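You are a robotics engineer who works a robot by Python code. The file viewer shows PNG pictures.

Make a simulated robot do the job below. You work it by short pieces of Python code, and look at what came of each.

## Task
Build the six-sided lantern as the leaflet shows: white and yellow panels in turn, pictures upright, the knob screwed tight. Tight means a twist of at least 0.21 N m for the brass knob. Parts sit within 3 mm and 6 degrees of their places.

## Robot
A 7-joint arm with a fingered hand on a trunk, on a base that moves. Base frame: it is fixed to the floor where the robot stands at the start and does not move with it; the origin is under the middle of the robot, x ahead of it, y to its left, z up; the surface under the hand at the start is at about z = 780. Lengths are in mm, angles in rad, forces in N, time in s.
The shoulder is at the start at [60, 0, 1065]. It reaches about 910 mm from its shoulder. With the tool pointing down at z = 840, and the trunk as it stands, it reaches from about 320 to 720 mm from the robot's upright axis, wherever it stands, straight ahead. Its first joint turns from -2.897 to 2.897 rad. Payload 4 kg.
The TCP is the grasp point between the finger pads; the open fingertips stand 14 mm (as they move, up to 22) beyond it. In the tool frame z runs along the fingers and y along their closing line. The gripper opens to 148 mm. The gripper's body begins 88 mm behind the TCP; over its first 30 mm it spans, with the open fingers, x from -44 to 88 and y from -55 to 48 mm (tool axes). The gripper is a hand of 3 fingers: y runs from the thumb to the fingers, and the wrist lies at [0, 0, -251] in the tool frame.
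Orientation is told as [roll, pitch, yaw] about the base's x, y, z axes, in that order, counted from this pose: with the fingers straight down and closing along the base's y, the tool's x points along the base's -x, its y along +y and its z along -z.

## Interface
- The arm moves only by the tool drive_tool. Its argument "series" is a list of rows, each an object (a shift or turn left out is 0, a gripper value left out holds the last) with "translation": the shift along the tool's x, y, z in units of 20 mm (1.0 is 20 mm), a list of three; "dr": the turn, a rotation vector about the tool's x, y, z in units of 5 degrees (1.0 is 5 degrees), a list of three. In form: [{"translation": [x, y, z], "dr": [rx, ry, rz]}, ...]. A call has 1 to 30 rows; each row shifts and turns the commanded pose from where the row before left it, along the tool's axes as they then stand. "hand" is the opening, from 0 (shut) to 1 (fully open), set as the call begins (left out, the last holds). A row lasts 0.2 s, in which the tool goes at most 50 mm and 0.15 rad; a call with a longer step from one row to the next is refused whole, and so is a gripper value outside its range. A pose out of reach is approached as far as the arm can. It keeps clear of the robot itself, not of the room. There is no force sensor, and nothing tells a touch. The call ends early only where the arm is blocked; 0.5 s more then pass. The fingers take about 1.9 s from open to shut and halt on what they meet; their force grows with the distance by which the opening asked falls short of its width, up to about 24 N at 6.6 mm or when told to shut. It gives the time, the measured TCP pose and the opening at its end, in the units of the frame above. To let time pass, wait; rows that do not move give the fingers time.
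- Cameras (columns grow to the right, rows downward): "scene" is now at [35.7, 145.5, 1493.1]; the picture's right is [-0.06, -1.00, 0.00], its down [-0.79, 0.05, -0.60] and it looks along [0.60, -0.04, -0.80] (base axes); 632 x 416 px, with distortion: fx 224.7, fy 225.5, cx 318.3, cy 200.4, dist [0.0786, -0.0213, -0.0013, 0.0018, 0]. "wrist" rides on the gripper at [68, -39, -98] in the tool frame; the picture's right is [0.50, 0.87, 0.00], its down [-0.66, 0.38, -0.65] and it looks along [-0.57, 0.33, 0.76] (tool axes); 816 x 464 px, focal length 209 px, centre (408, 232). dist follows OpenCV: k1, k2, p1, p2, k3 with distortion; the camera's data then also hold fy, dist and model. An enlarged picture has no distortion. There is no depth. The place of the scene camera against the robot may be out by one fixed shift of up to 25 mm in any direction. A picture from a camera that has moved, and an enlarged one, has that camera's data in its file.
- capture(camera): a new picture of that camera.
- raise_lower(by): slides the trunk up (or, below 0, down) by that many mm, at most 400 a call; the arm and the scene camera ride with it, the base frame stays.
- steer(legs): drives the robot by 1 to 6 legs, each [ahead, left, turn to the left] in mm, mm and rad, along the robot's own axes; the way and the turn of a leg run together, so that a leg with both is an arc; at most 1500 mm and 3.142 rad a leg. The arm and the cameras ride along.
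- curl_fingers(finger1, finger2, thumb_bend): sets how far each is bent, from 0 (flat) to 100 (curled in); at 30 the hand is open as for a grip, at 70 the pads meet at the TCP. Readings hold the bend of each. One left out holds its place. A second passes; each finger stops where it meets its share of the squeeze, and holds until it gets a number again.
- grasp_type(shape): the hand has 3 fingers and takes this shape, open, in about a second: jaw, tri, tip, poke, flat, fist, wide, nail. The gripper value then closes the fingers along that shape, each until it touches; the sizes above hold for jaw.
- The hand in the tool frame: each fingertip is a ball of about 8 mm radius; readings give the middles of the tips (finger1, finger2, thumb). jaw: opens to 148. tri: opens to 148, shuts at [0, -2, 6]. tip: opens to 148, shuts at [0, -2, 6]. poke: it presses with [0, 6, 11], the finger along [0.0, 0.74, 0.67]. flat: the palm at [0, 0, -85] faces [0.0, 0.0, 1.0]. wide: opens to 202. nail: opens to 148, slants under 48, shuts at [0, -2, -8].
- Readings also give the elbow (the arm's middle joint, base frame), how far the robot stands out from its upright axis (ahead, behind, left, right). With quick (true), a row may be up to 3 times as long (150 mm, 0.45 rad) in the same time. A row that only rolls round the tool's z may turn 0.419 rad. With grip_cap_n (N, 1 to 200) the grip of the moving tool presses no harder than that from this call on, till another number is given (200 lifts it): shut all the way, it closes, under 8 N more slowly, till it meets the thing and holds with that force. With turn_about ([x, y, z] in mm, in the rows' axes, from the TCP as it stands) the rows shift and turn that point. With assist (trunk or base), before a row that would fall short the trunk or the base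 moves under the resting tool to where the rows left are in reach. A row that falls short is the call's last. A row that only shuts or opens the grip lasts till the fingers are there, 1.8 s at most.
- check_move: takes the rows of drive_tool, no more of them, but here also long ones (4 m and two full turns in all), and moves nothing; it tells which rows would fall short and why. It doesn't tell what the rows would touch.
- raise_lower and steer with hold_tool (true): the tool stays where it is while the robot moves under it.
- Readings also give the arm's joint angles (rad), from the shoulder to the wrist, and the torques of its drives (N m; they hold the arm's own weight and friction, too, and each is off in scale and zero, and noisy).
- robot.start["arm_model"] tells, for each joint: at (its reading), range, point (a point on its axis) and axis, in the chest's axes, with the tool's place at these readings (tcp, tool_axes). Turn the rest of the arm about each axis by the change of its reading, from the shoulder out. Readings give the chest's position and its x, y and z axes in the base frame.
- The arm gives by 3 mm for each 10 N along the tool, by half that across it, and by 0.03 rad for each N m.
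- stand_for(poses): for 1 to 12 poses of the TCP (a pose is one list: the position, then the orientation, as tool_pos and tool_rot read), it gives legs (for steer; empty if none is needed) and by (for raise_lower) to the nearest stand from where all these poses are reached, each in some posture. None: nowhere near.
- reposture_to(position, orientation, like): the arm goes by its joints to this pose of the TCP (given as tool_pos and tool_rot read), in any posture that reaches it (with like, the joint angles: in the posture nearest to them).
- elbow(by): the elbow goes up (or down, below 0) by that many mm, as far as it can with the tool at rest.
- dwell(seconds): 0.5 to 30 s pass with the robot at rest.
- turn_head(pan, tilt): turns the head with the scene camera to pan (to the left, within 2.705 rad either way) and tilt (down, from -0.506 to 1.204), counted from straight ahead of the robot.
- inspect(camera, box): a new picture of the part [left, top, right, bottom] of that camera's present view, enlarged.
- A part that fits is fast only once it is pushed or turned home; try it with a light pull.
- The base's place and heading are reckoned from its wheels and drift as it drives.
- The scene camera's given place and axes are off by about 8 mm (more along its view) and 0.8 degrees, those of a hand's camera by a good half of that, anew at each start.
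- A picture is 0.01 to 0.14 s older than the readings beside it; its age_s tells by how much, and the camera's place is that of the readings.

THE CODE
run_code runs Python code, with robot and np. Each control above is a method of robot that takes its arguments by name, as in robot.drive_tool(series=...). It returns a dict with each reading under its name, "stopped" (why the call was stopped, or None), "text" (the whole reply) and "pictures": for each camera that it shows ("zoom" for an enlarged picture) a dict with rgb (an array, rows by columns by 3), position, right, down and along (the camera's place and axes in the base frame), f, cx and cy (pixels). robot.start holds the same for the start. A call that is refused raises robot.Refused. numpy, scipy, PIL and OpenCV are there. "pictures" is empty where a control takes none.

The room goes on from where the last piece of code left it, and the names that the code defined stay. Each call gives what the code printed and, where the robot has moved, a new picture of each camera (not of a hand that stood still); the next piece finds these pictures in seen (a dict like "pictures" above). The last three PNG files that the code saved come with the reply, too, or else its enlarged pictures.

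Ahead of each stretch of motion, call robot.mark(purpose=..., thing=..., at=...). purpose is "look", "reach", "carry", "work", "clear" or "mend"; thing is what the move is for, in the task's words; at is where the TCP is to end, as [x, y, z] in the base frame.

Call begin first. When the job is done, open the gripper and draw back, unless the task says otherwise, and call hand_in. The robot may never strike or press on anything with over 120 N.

Request:
begin()

```text
The code runs in /workdir/runs/start0.
time_s: 0.0
tool_pos: [430.4, -40.3, 1118.9]
tool_rot: [0.0, 0.0, -0.001]
gripper_width: 147.8
shape: jaw
bend: [30.0, 30.0, 30.0]
fingertips: [[70.7, 41.0, 5.8], [-70.8, 41.8, 6.2], [-0.3, -81.4, 5.8]]
joint angles: [0.086, 0.033, -0.024, 1.742, 0.0, 1.367, -1.681]
joint torques: [-0.45, -8.78, 0.06, -7.1, 0.04, 0.08, -0.01]
elbow: [107.0, -5.6, 1400.8]
trunk travel left (down, up): [-500.0, 90.0]
robot x, y, heading: [-1.1, -1.7, 0.004]
stands out: [512.0, 285.0, 328.0, 261.0]
chest position: [-0.0, -0.3, 1064.0]
chest axes: [[1.0, 0.0, 0.0], [0.0, 1.0, -0.0001], [0.0, 0.0001, 1.0]]
head pan, tilt: [-0.058, 0.922]
at 0 s; pictures: scene, wrist
```

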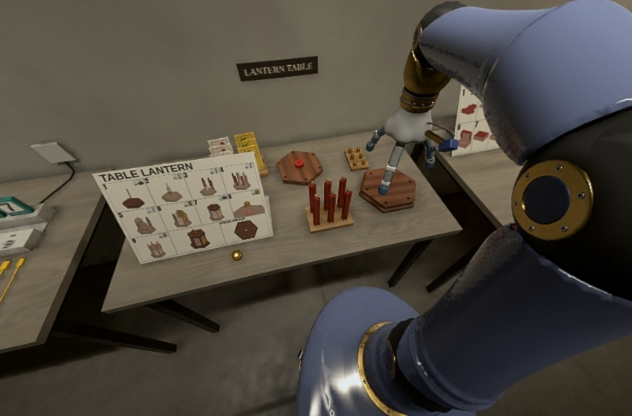

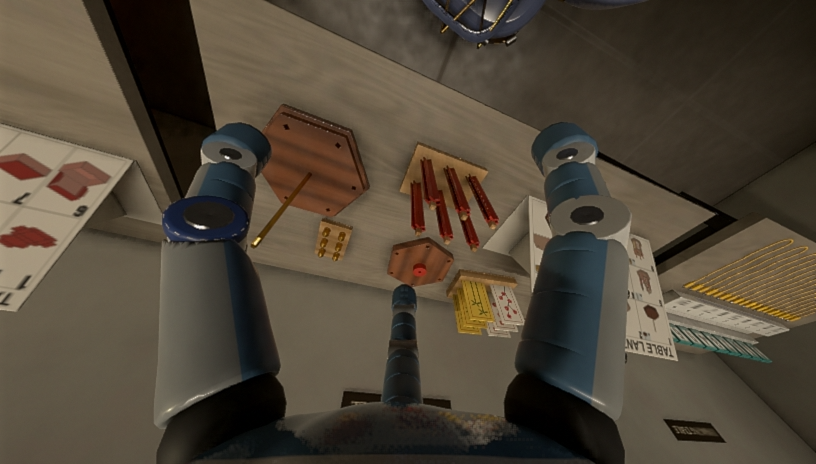

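```python
import numpy as np
from PIL import Image
print(robot.start.keys())
for k,v in robot.start.items():
    if k not in('pictures','text'): print(k,v)
for c,p in robot.start['pictures'].items():
    print(c,{k:v for k,v in p.items() if k!='rgb'})
r=robot.inspect(camera='scene',box=[85,145,285,275])
print(r['text'])
print({k:(v if k!='rgb' else v.shape) for k,v in r['pictures']['zoom'].items()})
```

```text
dict_keys(['stopped', 'text', 'time_s', 'tool_pos', 'tool_rot', 'gripper_width', 'shape', 'bend', 'fingertips', 'joint angles', 'joint torques', 'elbow', 'trunk travel left (down, up)', 'robot x, y, heading', 'stands out', 'chest position', 'chest axes', 'head pan, tilt', 'pictures', 'arm_model'])
stopped None
time_s 0.0
tool_pos [430.4, -40.3, 1118.9]
tool_rot [0.0, 0.0, -0.001]
gripper_width 147.8
shape jaw
bend [30.0, 30.0, 30.0]
fingertips [[70.7, 41.0, 5.8], [-70.8, 41.8, 6.2], [-0.3, -81.4, 5.8]]
joint angles [0.086, 0.033, -0.024, 1.742, 0.0, 1.367, -1.681]
joint torques [-0.45, -8.78, 0.06, -7.1, 0.04, 0.08, -0.01]
elbow [107.0, -5.6, 1400.8]
trunk travel left (down, up) [-500.0, 90.0]
robot x, y, heading [-1.1, -1.7, 0.004]
stands out [512.0, 285.0, 328.0, 261.0]
chest position [-0.0, -0.3, 1064.0]
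chest axes [[1.0, 0.0, 0.0], [0.0, 1.0, -0.0001], [0.0, 0.0001, 1.0]]
head pan, tilt [-0.058, 0.922]
arm_model {'at': [0.08517, 0.03386, -0.02426, 1.74184, 0.0007, 1.36607, -1.6804], 'range': [[-2.86234, 2.86234], [-1.46608, 2.05949], [-2.56563, 2.56563], [0.03491, 2.56563], [-2.86234, 2.86234], [-2.00713, 2.00713], [-3.00197, 3.00197]], 'point': [[60.0, -0.1, -161.7], [60.0, -0.1, 0.2], [63.4, -0.4, 101.1], [107.6, -5.0, 335.4], [215.7, -16.9, 350.1], [429.7, -40.5, 305.3], [429.7, -40.5, 235.3]], 'axis': [[0.0, 0.0001, -1.0], [0.0851, 0.9964, 0.0001], [0.0338, -0.0029, 0.9994], [0.1092, 0.994, -0.0008], [0.9732, -0.1071, -0.2034], [0.1094, 0.994, 0.0], [0.0, 0.0, -1.0]], 'slides': [False, False, False, False, False, False, False], 'tcp': [429.7, -40.5, 54.6], 'tool_axes': [[-1.0, -0.0001, 0.0], [-0.0001, 1.0, 0.0], [0.0, 0.0, -1.0]]}
scene {'position': array([  35.7,  145.5, 1493.1]), 'right': array([-5.780e-02, -9.983e-01,  1.000e-04]), 'down': array([-0.7949,  0.046 , -0.6049]), 'along': array([ 0.6039, -0.035 , -0.7963]), 'f': 224.7, 'cx': 318.3, 'cy': 200.4, 'fy': 225.5, 'dist': array([ 0.0786, -0.0213, -0.0013,  0.0018,  0.    ]), 'model': 'radial', 'age_s': 0.035}
wrist {'position': array([ 362.3,  -80.2, 1215.8]), 'right': array([-4.995e-01,  8.663e-01, -7.000e-04]), 'down': array([0.6551, 0.3783, 0.6541]), 'along': array([ 0.5669,  0.3263, -0.7564]), 'f': 209.2, 'cx': 408.0, 'cy': 232.0, 'age_s': 0.022}
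3.23 times; it has an f, cx and cy of its own
{'position': array([  35.7,  145.5, 1493.1]), 'right': array([-5.780e-02, -9.983e-01,  1.000e-04]), 'down': array([-0.7949,  0.046 , -0.6049]), 'along': array([ 0.6039, -0.035 , -0.7963]), 'f': 725.1, 'cx': 727.5, 'cy': 176.9, 'age_s': 0.035, 'rgb': (415, 632, 3)}
at 0 s; pictures: 002_zoom.png
```

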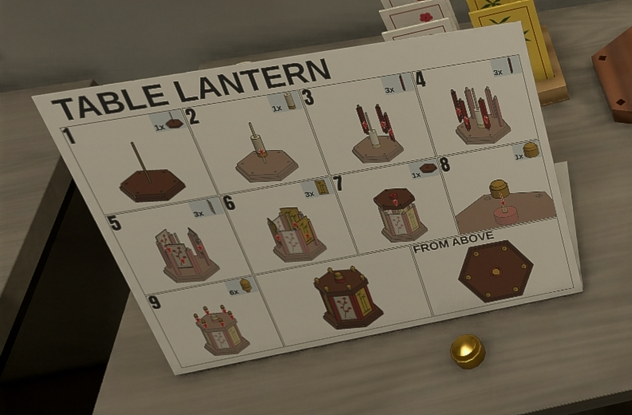

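```python
def zoom(cam,box,name=None,scale=1):
    r=robot.inspect(camera=cam,box=[int(b) for b in box])
    z=r['pictures']['zoom']
    if name:
        im=Image.fromarray(z['rgb'])
        if scale!=1: im=im.resize((int(im.width*scale),int(im.height*scale)),Image.LANCZOS)
        im.save(name)
    return z
z=zoom('scene',[100,165,205,234],'a.png',2)
z=zoom('scene',[175,155,280,224],'b.png',2)
z=zoom('scene',[120,205,225,274],'c.png',2)
```

```text
at 0 s; pictures: a.png, b.png, c.png
```

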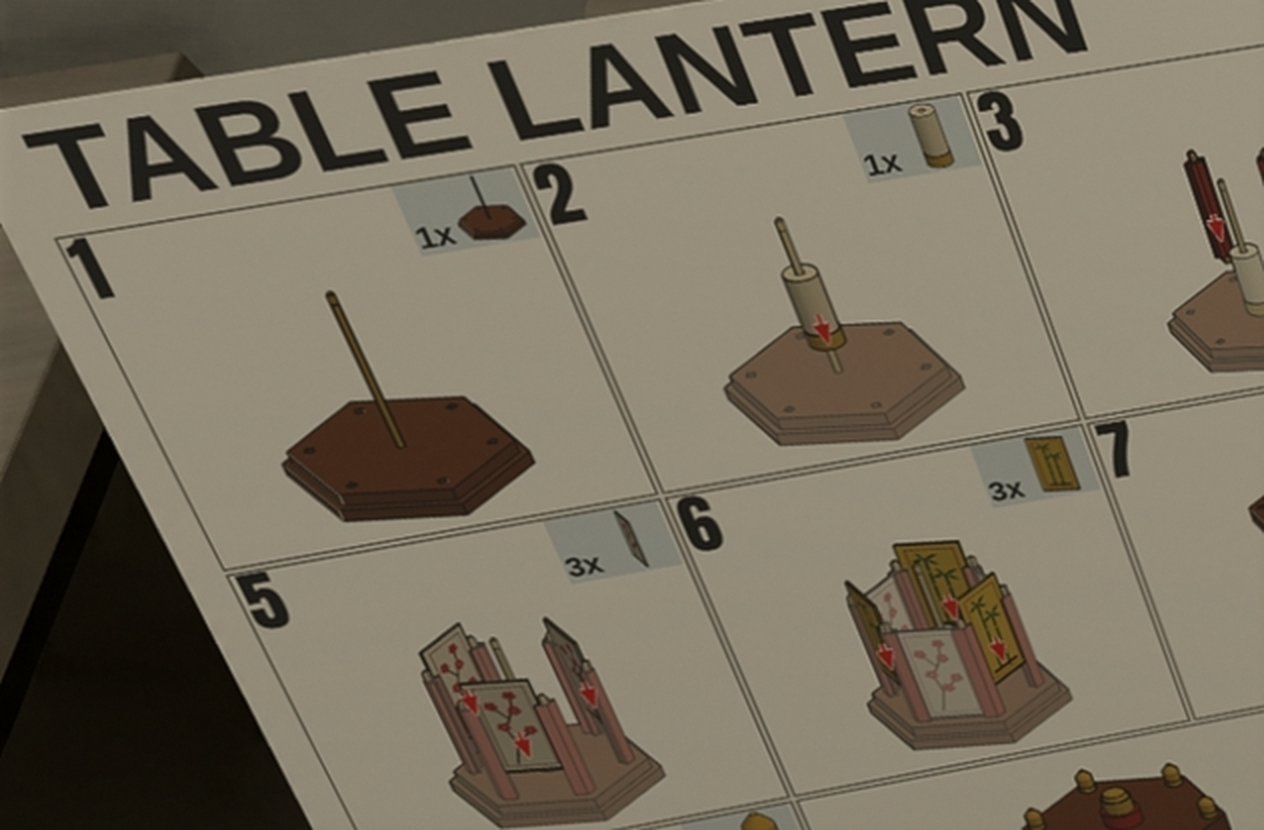

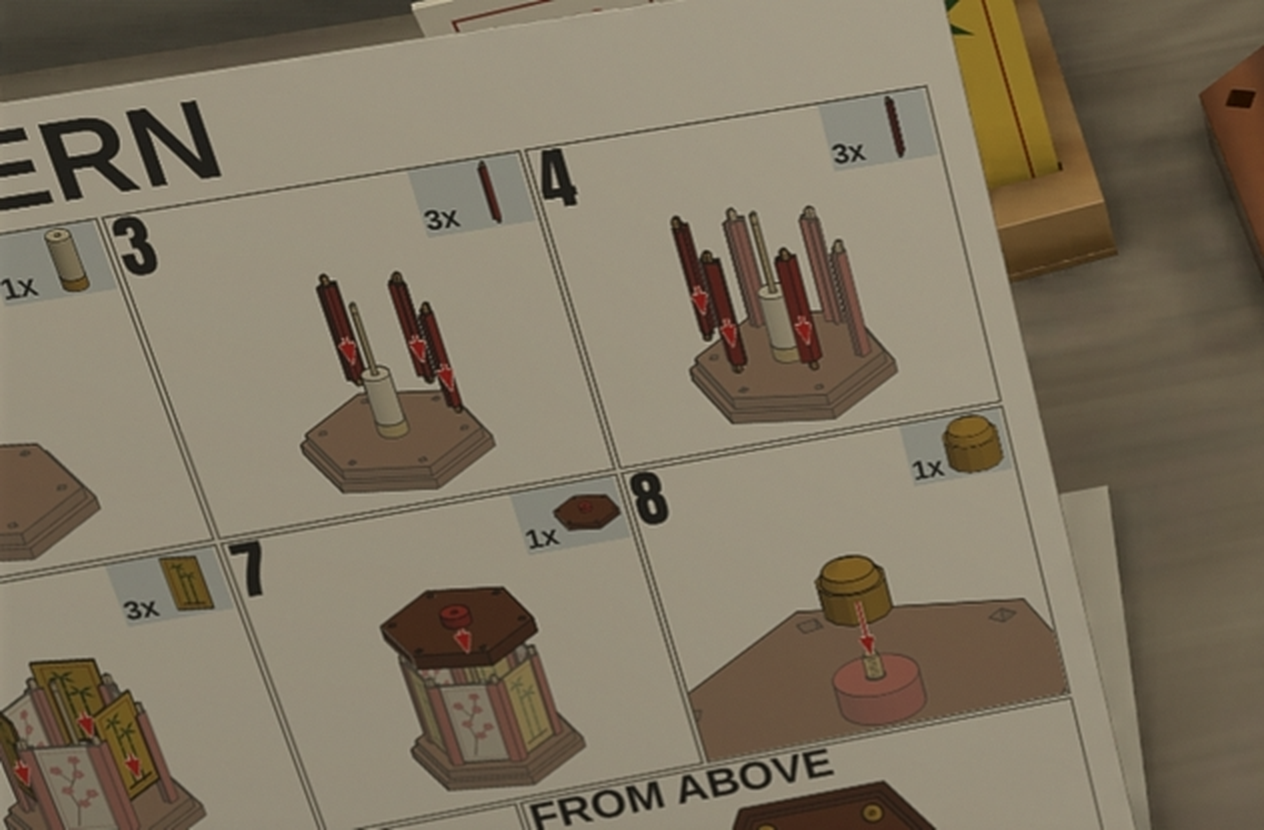

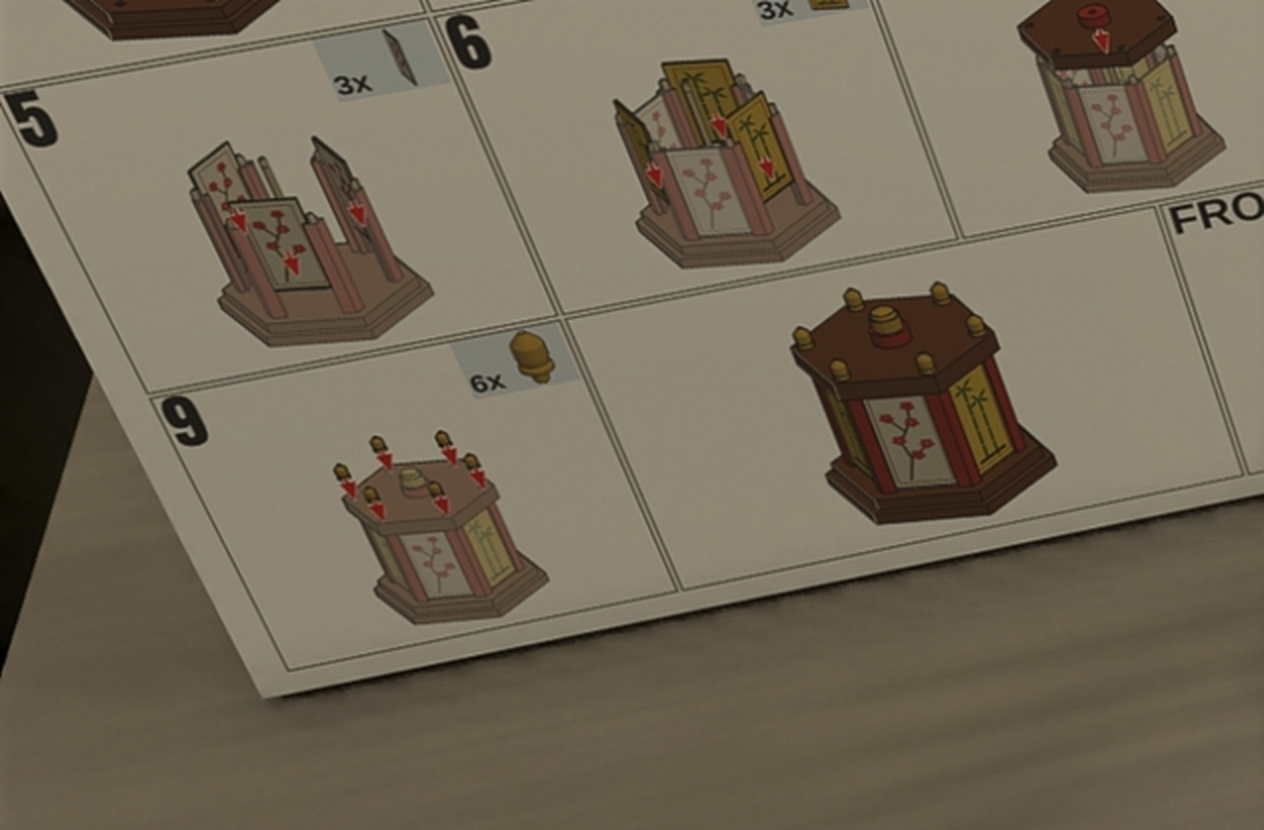

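```python
z=zoom('scene',[285,170,390,239],'a.png',2)
z=zoom('scene',[335,150,440,219],'b.png',2)
z=zoom('scene',[180,120,285,189],'c.png',2)
```

```text
at 0 s; pictures: a.png, b.png, c.png
```

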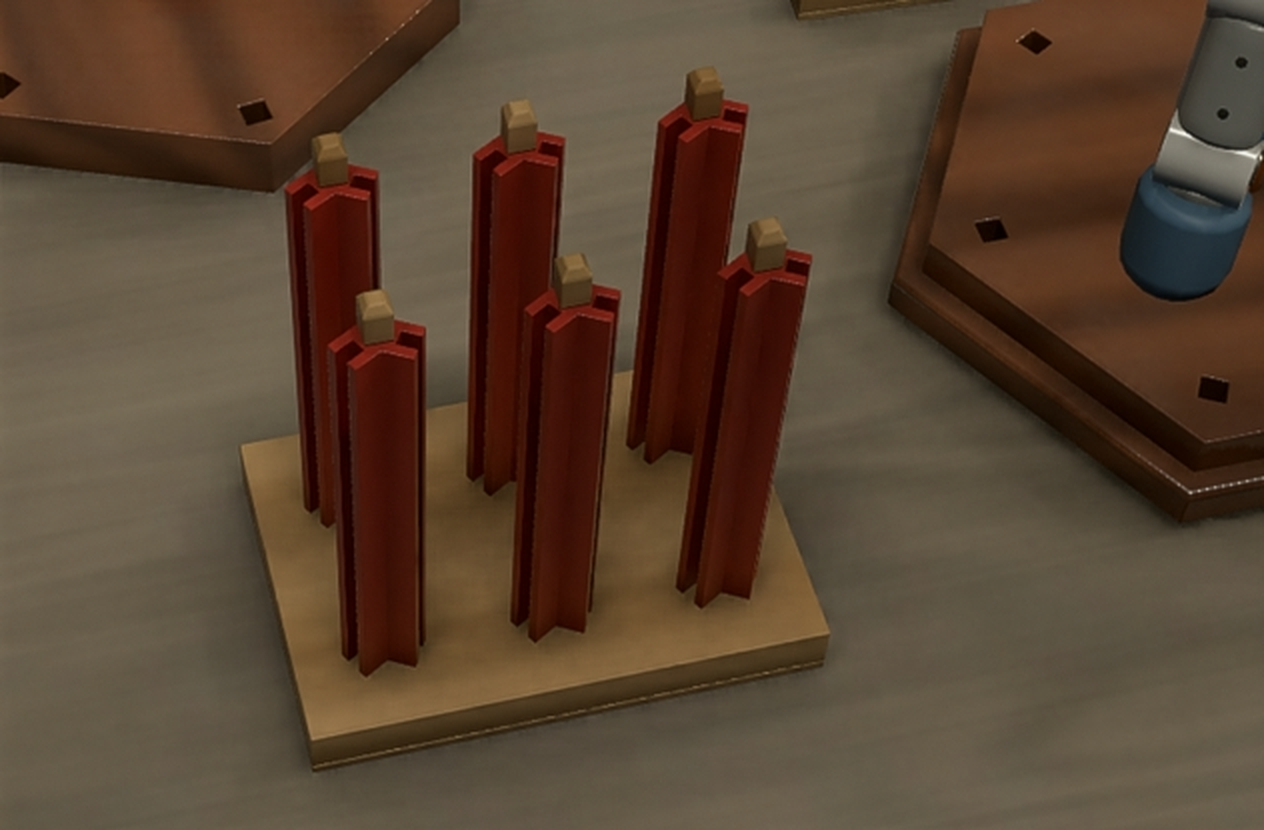

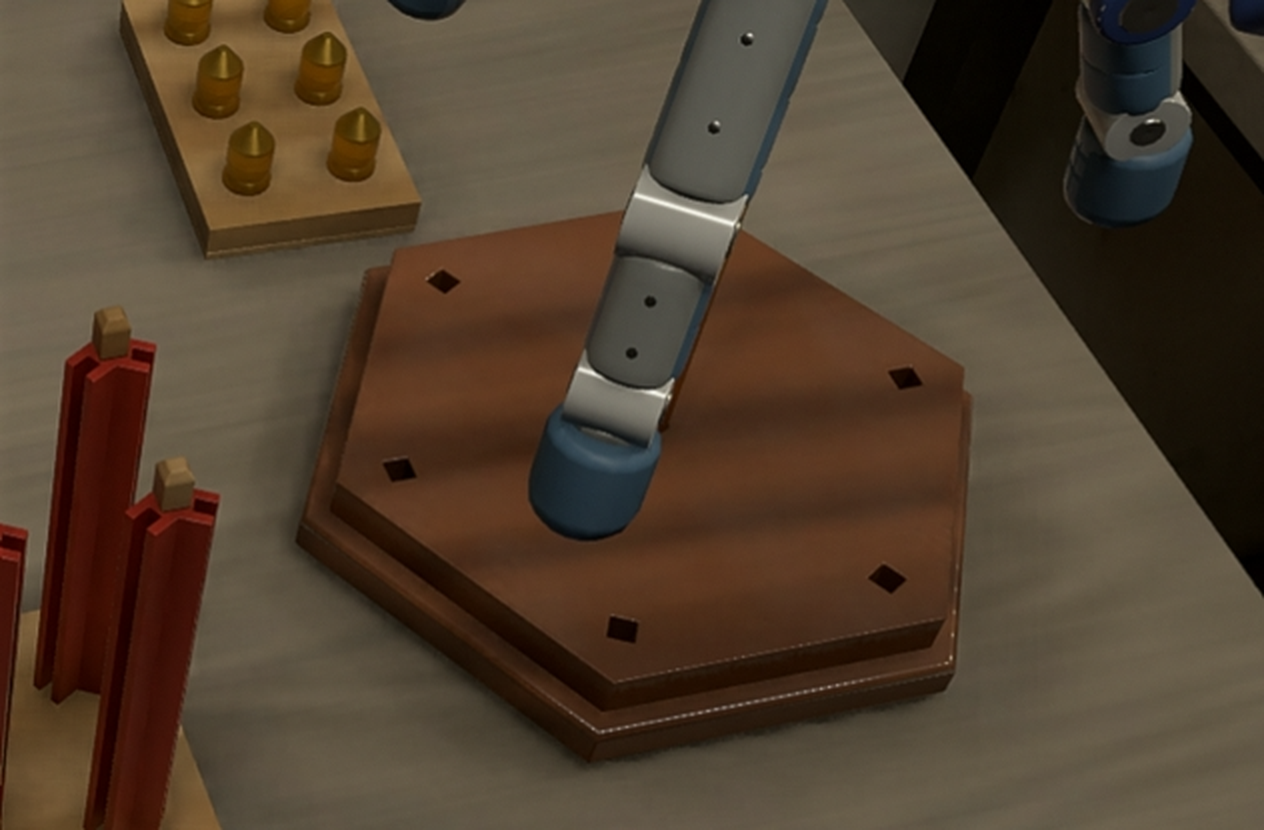

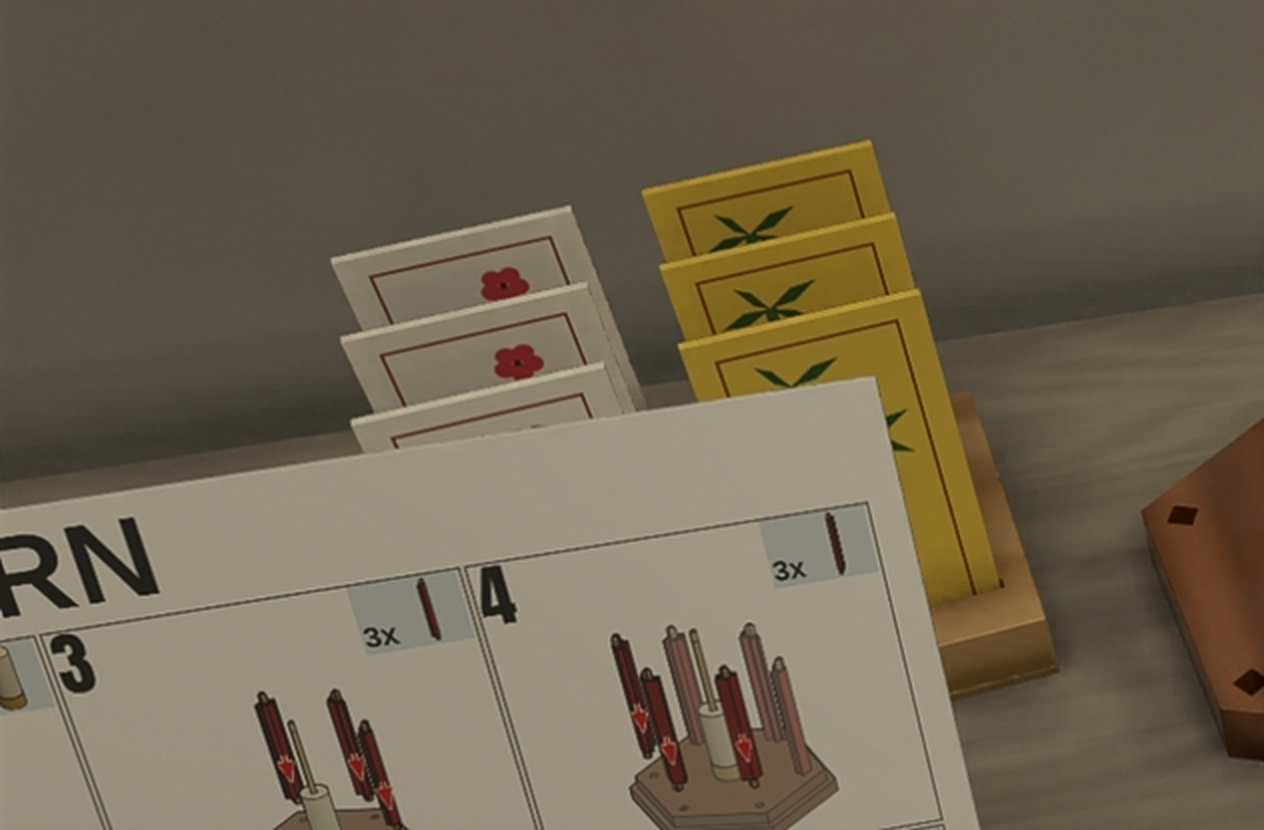

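```python
z=zoom('wrist',[235,95,395,265],'a.png',1.5)
z=zoom('wrist',[380,135,540,255],'b.png',1.5)
z=zoom('wrist',[375,225,575,345],'c.png',1.5)
print(z['rgb'].shape)
```

```text
(464, 816, 3)
at 0 s; pictures: a.png, b.png, c.png
```

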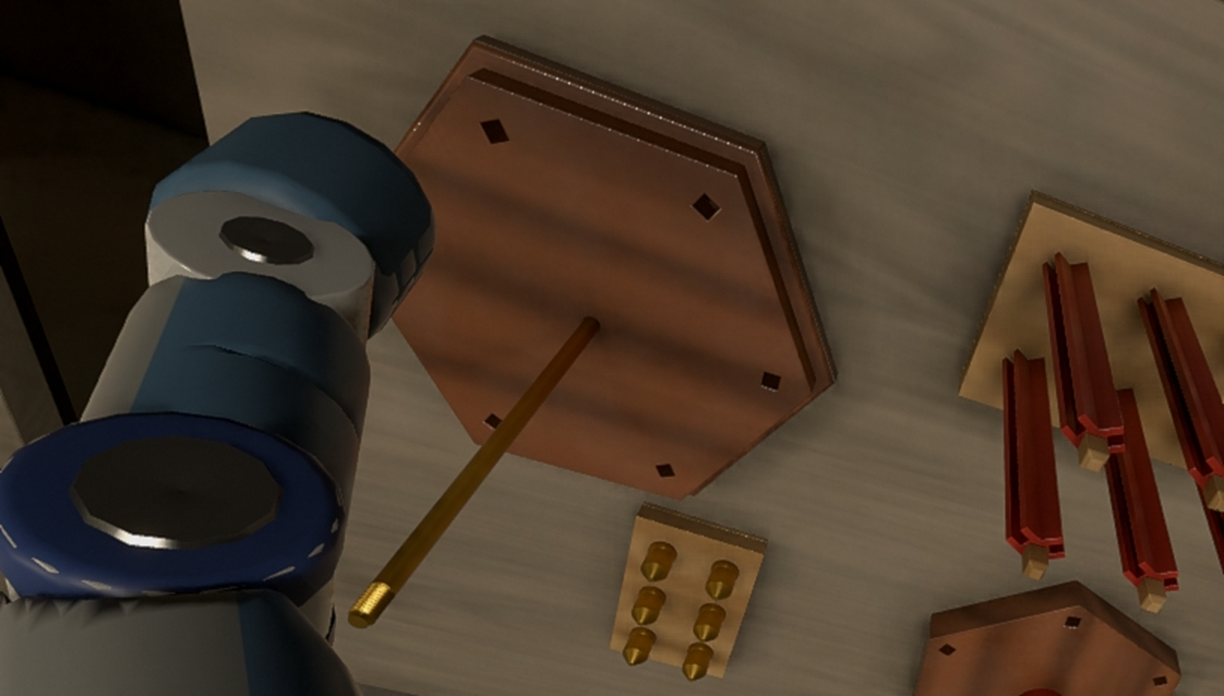

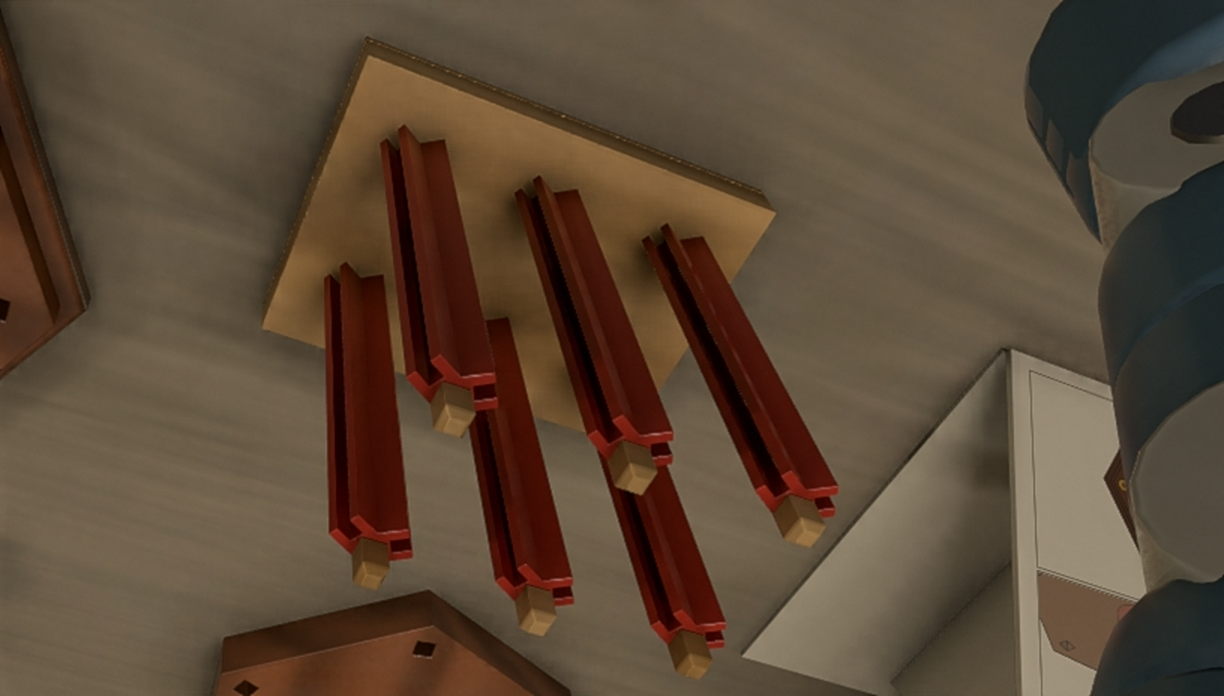

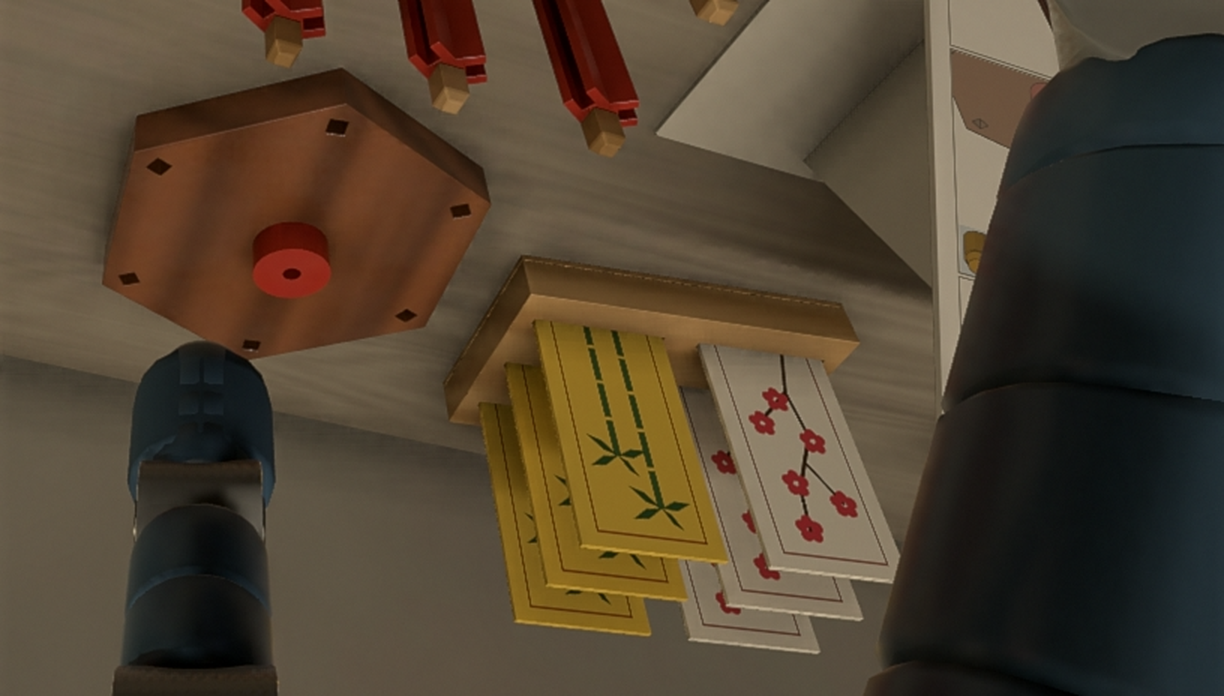

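```python
z=zoom('scene',[115,130,220,199],'a.png',2)
z=zoom('scene',[195,205,300,274],'b.png',2)
z=zoom('wrist',[470,160,700,380],'c.png',1.5)
```

```text
at 0 s; pictures: a.png, b.png, c.png
```

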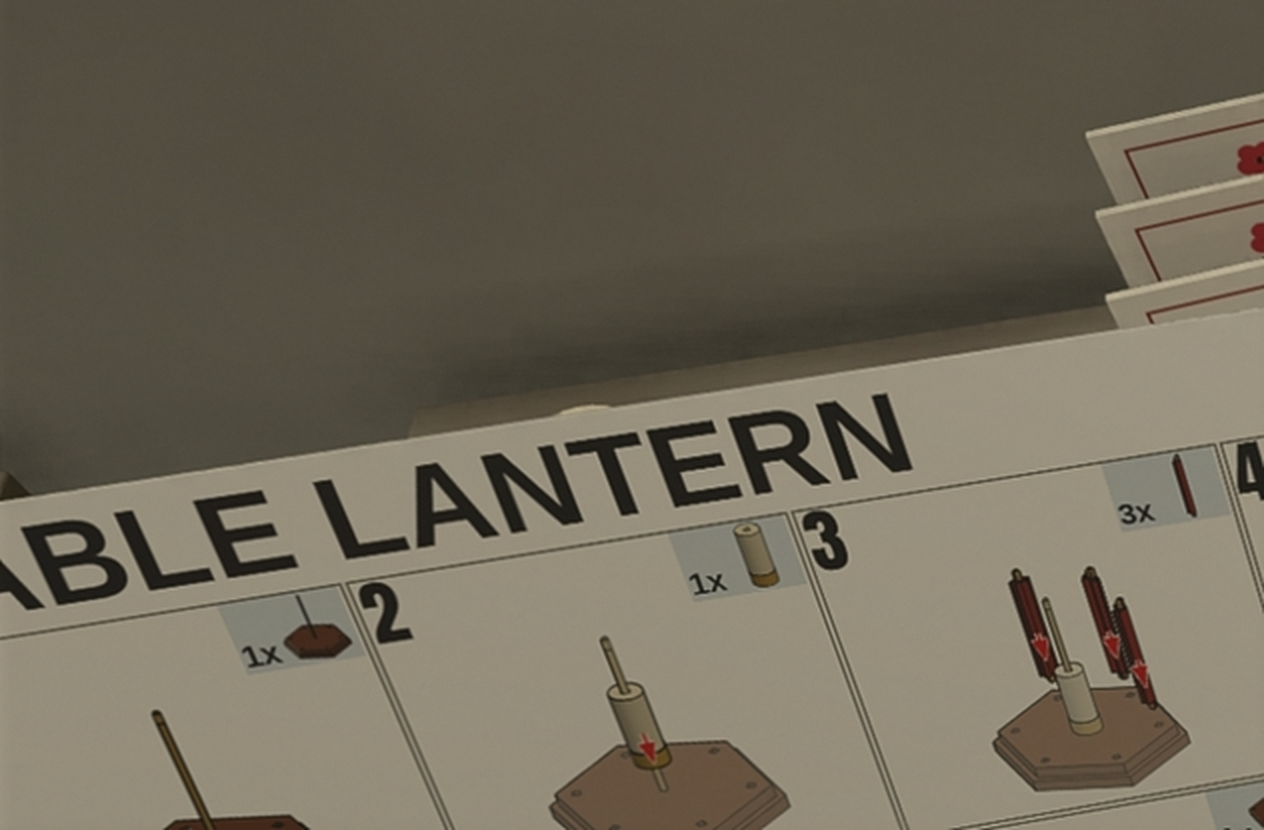

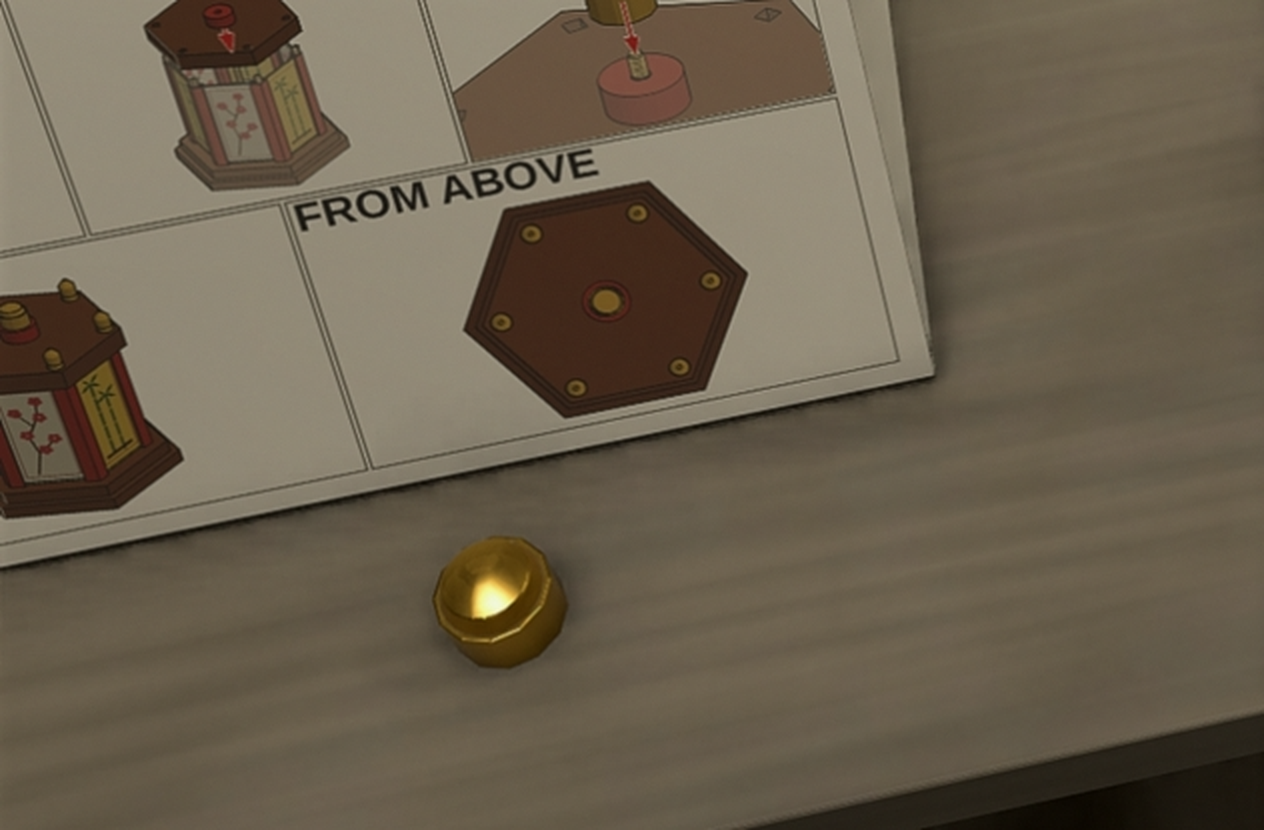

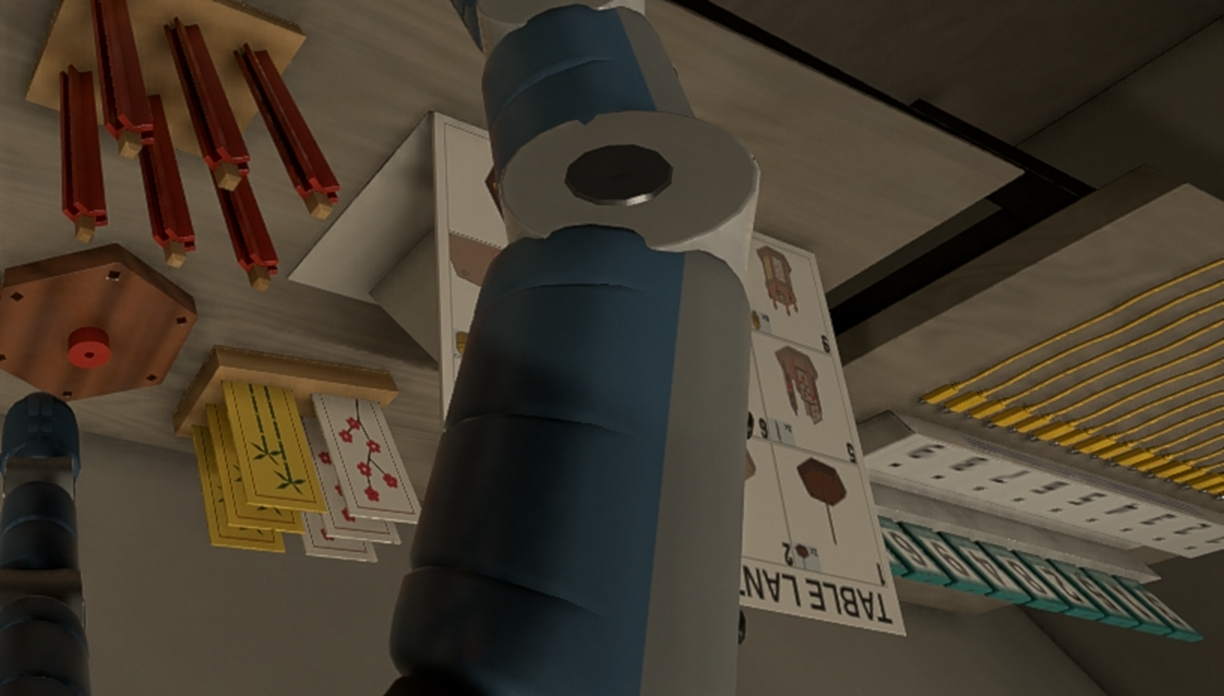

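```python
import cv2, pickle, time
from scipy.spatial.transform import Rotation as Rot
from scipy.optimize import least_squares
np.set_printoptions(precision=2,suppress=True,linewidth=160)
R0=np.diag([-1.,1,-1])
def rpy2R(r): return Rot.from_euler('xyz',r).as_matrix()@R0
def R2rpy(R): return Rot.from_matrix(R@R0.T).as_euler('xyz')
S=dict(robot.start)
def camR(z): 
    M=np.array([z['right'],z['down'],z['along']]).T
    u,_,vt=np.linalg.svd(M); return u@vt
def ray(z,u,v,s=1):
    d=np.array([(u/s-z['cx'])/z['f'],(v/s-z['cy'])/z.get('fy',z['f']),1.])
    d=camR(z)@d
    return np.array(z['position'],float),d/np.linalg.norm(d)
def onz(r,h): o,d=r; return o+d*(h-o[2])/d[2]
def tri(rs):
    A=np.zeros((3,3));b=np.zeros(3)
    for o,d in rs:
        M=np.eye(3)-np.outer(d,d);A+=M;b+=M@o
    p=np.linalg.solve(A,b)
    return p,[round(float(np.linalg.norm(np.cross(p-o,d))),2) for o,d in rs]
sP=zoom('scene',[285,170,390,239]); sB=zoom('scene',[335,150,440,219]); sW=zoom('scene',[180,120,285,189])
sC=zoom('scene',[115,130,220,199]); sK=zoom('scene',[195,205,300,274])
wB=zoom('wrist',[235,95,395,265]); wP=zoom('wrist',[380,135,540,255]); wL=zoom('wrist',[375,225,575,345]); wF=zoom('wrist',[470,160,700,380])
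print('base holes')
for a,b in [((887,578),(494,131)),((622,628),(706,206)),((399,468),(771,381)),((443,280),(665,470))]:
    print(tri([ray(sB,*a,2),ray(wB,*b,1.5)]))
print('post tops')
for a,b in [((768,228),(452,424)),((574,263),(636,481)),((374,299),(805,534)),((704,76),(371,578)),((518,108),(537,624)),((329,142),(692,668))]:
    print(tri([ray(sP,*a,2),ray(wP,*b,1.5)]))
print('holder')
for a,b in [((829,633),(368,55)),((311,739),(774,213))]:
    print(tri([ray(sP,*a,2),ray(wP,*b,1.5)]))
print('panels')
for a,b in [((919,290),(581,547)),((679,344),(727,563)),((894,213),(547,586)),((660,265),(686,601)),((871,141),(516,622)),((642,190),(651,635)),((604,363),(768,570)),((587,283),(723,608)),((341,337),(862,620)),((571,207),(689,641)),((331,258),(820,653))]:
    print(tri([ray(sW,*a,2),ray(wL,*b,1.5)]))
print('candle',[onz(ray(sC,585,406,2),h) for h in (830,850,870)])
print('knob',onz(ray(sK,495,590,2),800))
print('leaflet bottom right',onz(ray(sK,934,376,2),780))
Image.fromarray(robot.start['pictures']['scene']['rgb']).resize((1264,832),Image.LANCZOS).save('a.png')
```

```text
base holes
(array([ 564.59, -230.75,  790.56]), [8.06, 8.06])
(array([ 538.44, -133.28,  809.08]), [8.56, 8.56])
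(array([599.29, -74.08, 821.87]), [8.7, 8.7])
(array([ 672.61, -103.16,  831.56]), [8.1, 8.1])
post tops
(array([483.24,  29.73, 967.  ]), [8.46, 8.46])
(array([474.61,  79.89, 966.85]), [8.27, 8.27])
(array([466.77, 130.63, 965.56]), [8.07, 8.07])
(array([533.64,  38.68, 970.02]), [7.77, 7.77])
(array([526.79,  88.6 , 967.95]), [7.65, 7.65])
(array([519.41, 138.83, 966.36]), [7.88, 7.88])
holder
(array([463.99,  -1.38, 797.64]), [9.17, 9.17])
(array([436.73, 154.28, 799.68]), [9.42, 9.42])
panels
(array([748.62, 337.98, 936.92]), [7.7, 7.7])
(array([728.14, 410.76, 935.57]), [7.54, 7.54])
(array([787.2 , 349.8 , 937.25]), [7.38, 7.38])
(array([767.71, 422.83, 935.35]), [7.58, 7.58])
(array([825.15, 361.26, 937.8 ]), [7.27, 7.27])
(array([805.39, 434.37, 935.99]), [7.15, 7.15])
(array([723.04, 433.38, 934.67]), [8.51, 8.51])
(array([764.36, 445.97, 933.62]), [8.91, 8.91])
(array([740.12, 518.19, 933.94]), [7.85, 7.85])
(array([800.39, 456.84, 935.19]), [8.09, 8.09])
(array([778.55, 529.79, 934.45]), [7.57, 7.57])
candle [array([763.27, 734.74, 830.  ]), array([741.33, 716.96, 850.  ]), array([719.38, 699.19, 870.  ])]
knob [357.87 392.94 800.  ]
leaflet bottom right [427.17 282.42 780.  ]
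at 0 s; pictures: a.png
```

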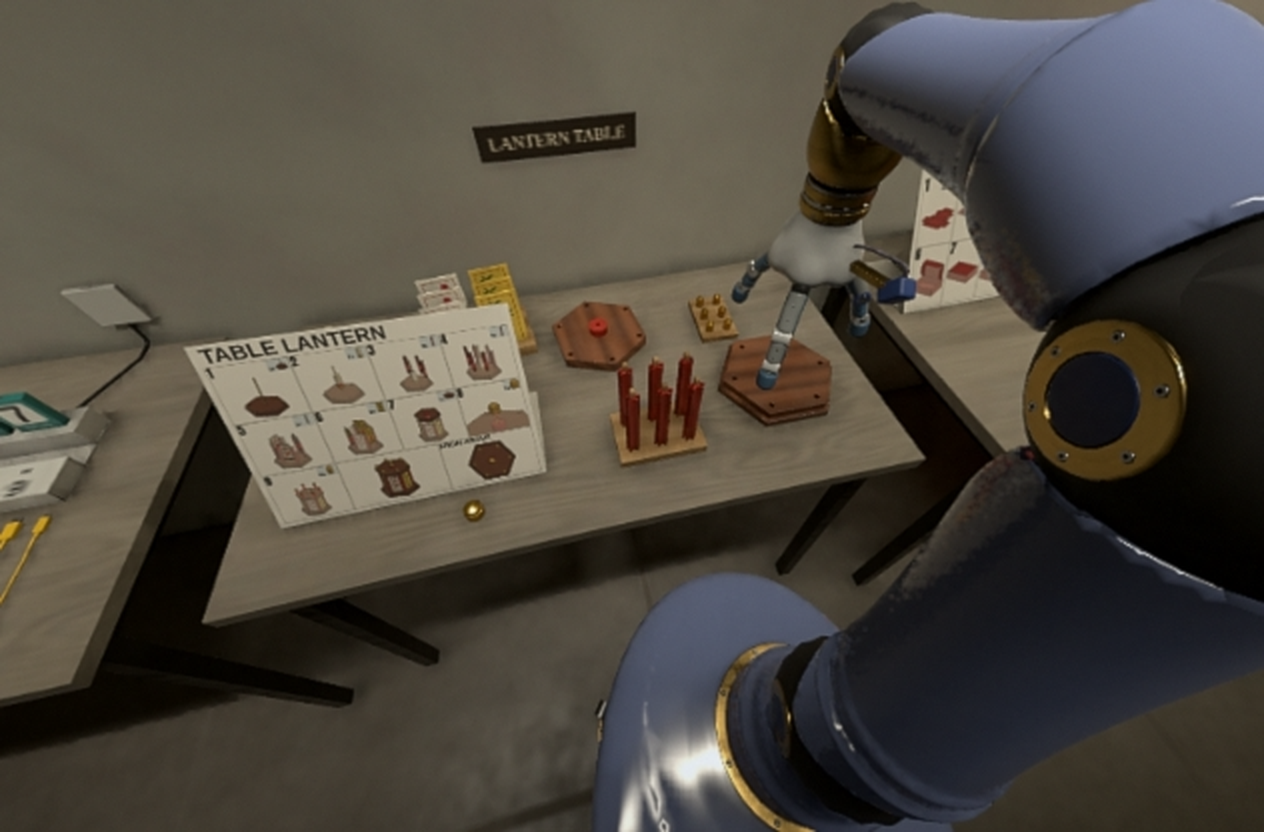

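```python
sH=zoom('scene',[355,110,480,200],'a.png',2)
sL=zoom('scene',[270,130,375,199],'b.png',2)
def proj(z,P,s=1):
    P=np.atleast_2d(P); q=(P-z['position'])@camR(z)
    return np.c_[(q[:,0]/q[:,2]*z['f']+z['cx'])*s,(q[:,1]/q[:,2]*z.get('fy',z['f'])+z['cy'])*s]
T=np.array(S['tool_pos']);R=rpy2R(S['tool_rot'])
tips=np.array(S['fingertips'])@R.T+T
print(tips,proj(sH,tips,2))
w0=robot.start['pictures']['wrist']
print(proj(w0,tips))
print('cam in tool',R.T@(w0['position']-T),R.T@camR(w0))
Image.fromarray(w0['rgb']).resize((1632,928),Image.LANCZOS).save('c.png')
```

```text
[[ 359.74    0.77 1113.1 ]
 [ 501.24    1.43 1112.7 ]
 [ 430.62 -121.7  1113.1 ]] [[257.55 688.  ]
 [149.29 307.42]
 [665.05 462.98]]
[[553.7  154.1 ]
 [409.58 294.12]
 [265.64 154.48]]
cam in tool [ 68.06 -39.97 -96.9 ] [[ 0.5  -0.65 -0.57]
 [ 0.87  0.38  0.33]
 [ 0.   -0.65  0.76]]
at 0 s; pictures: a.png, b.png, c.png
```

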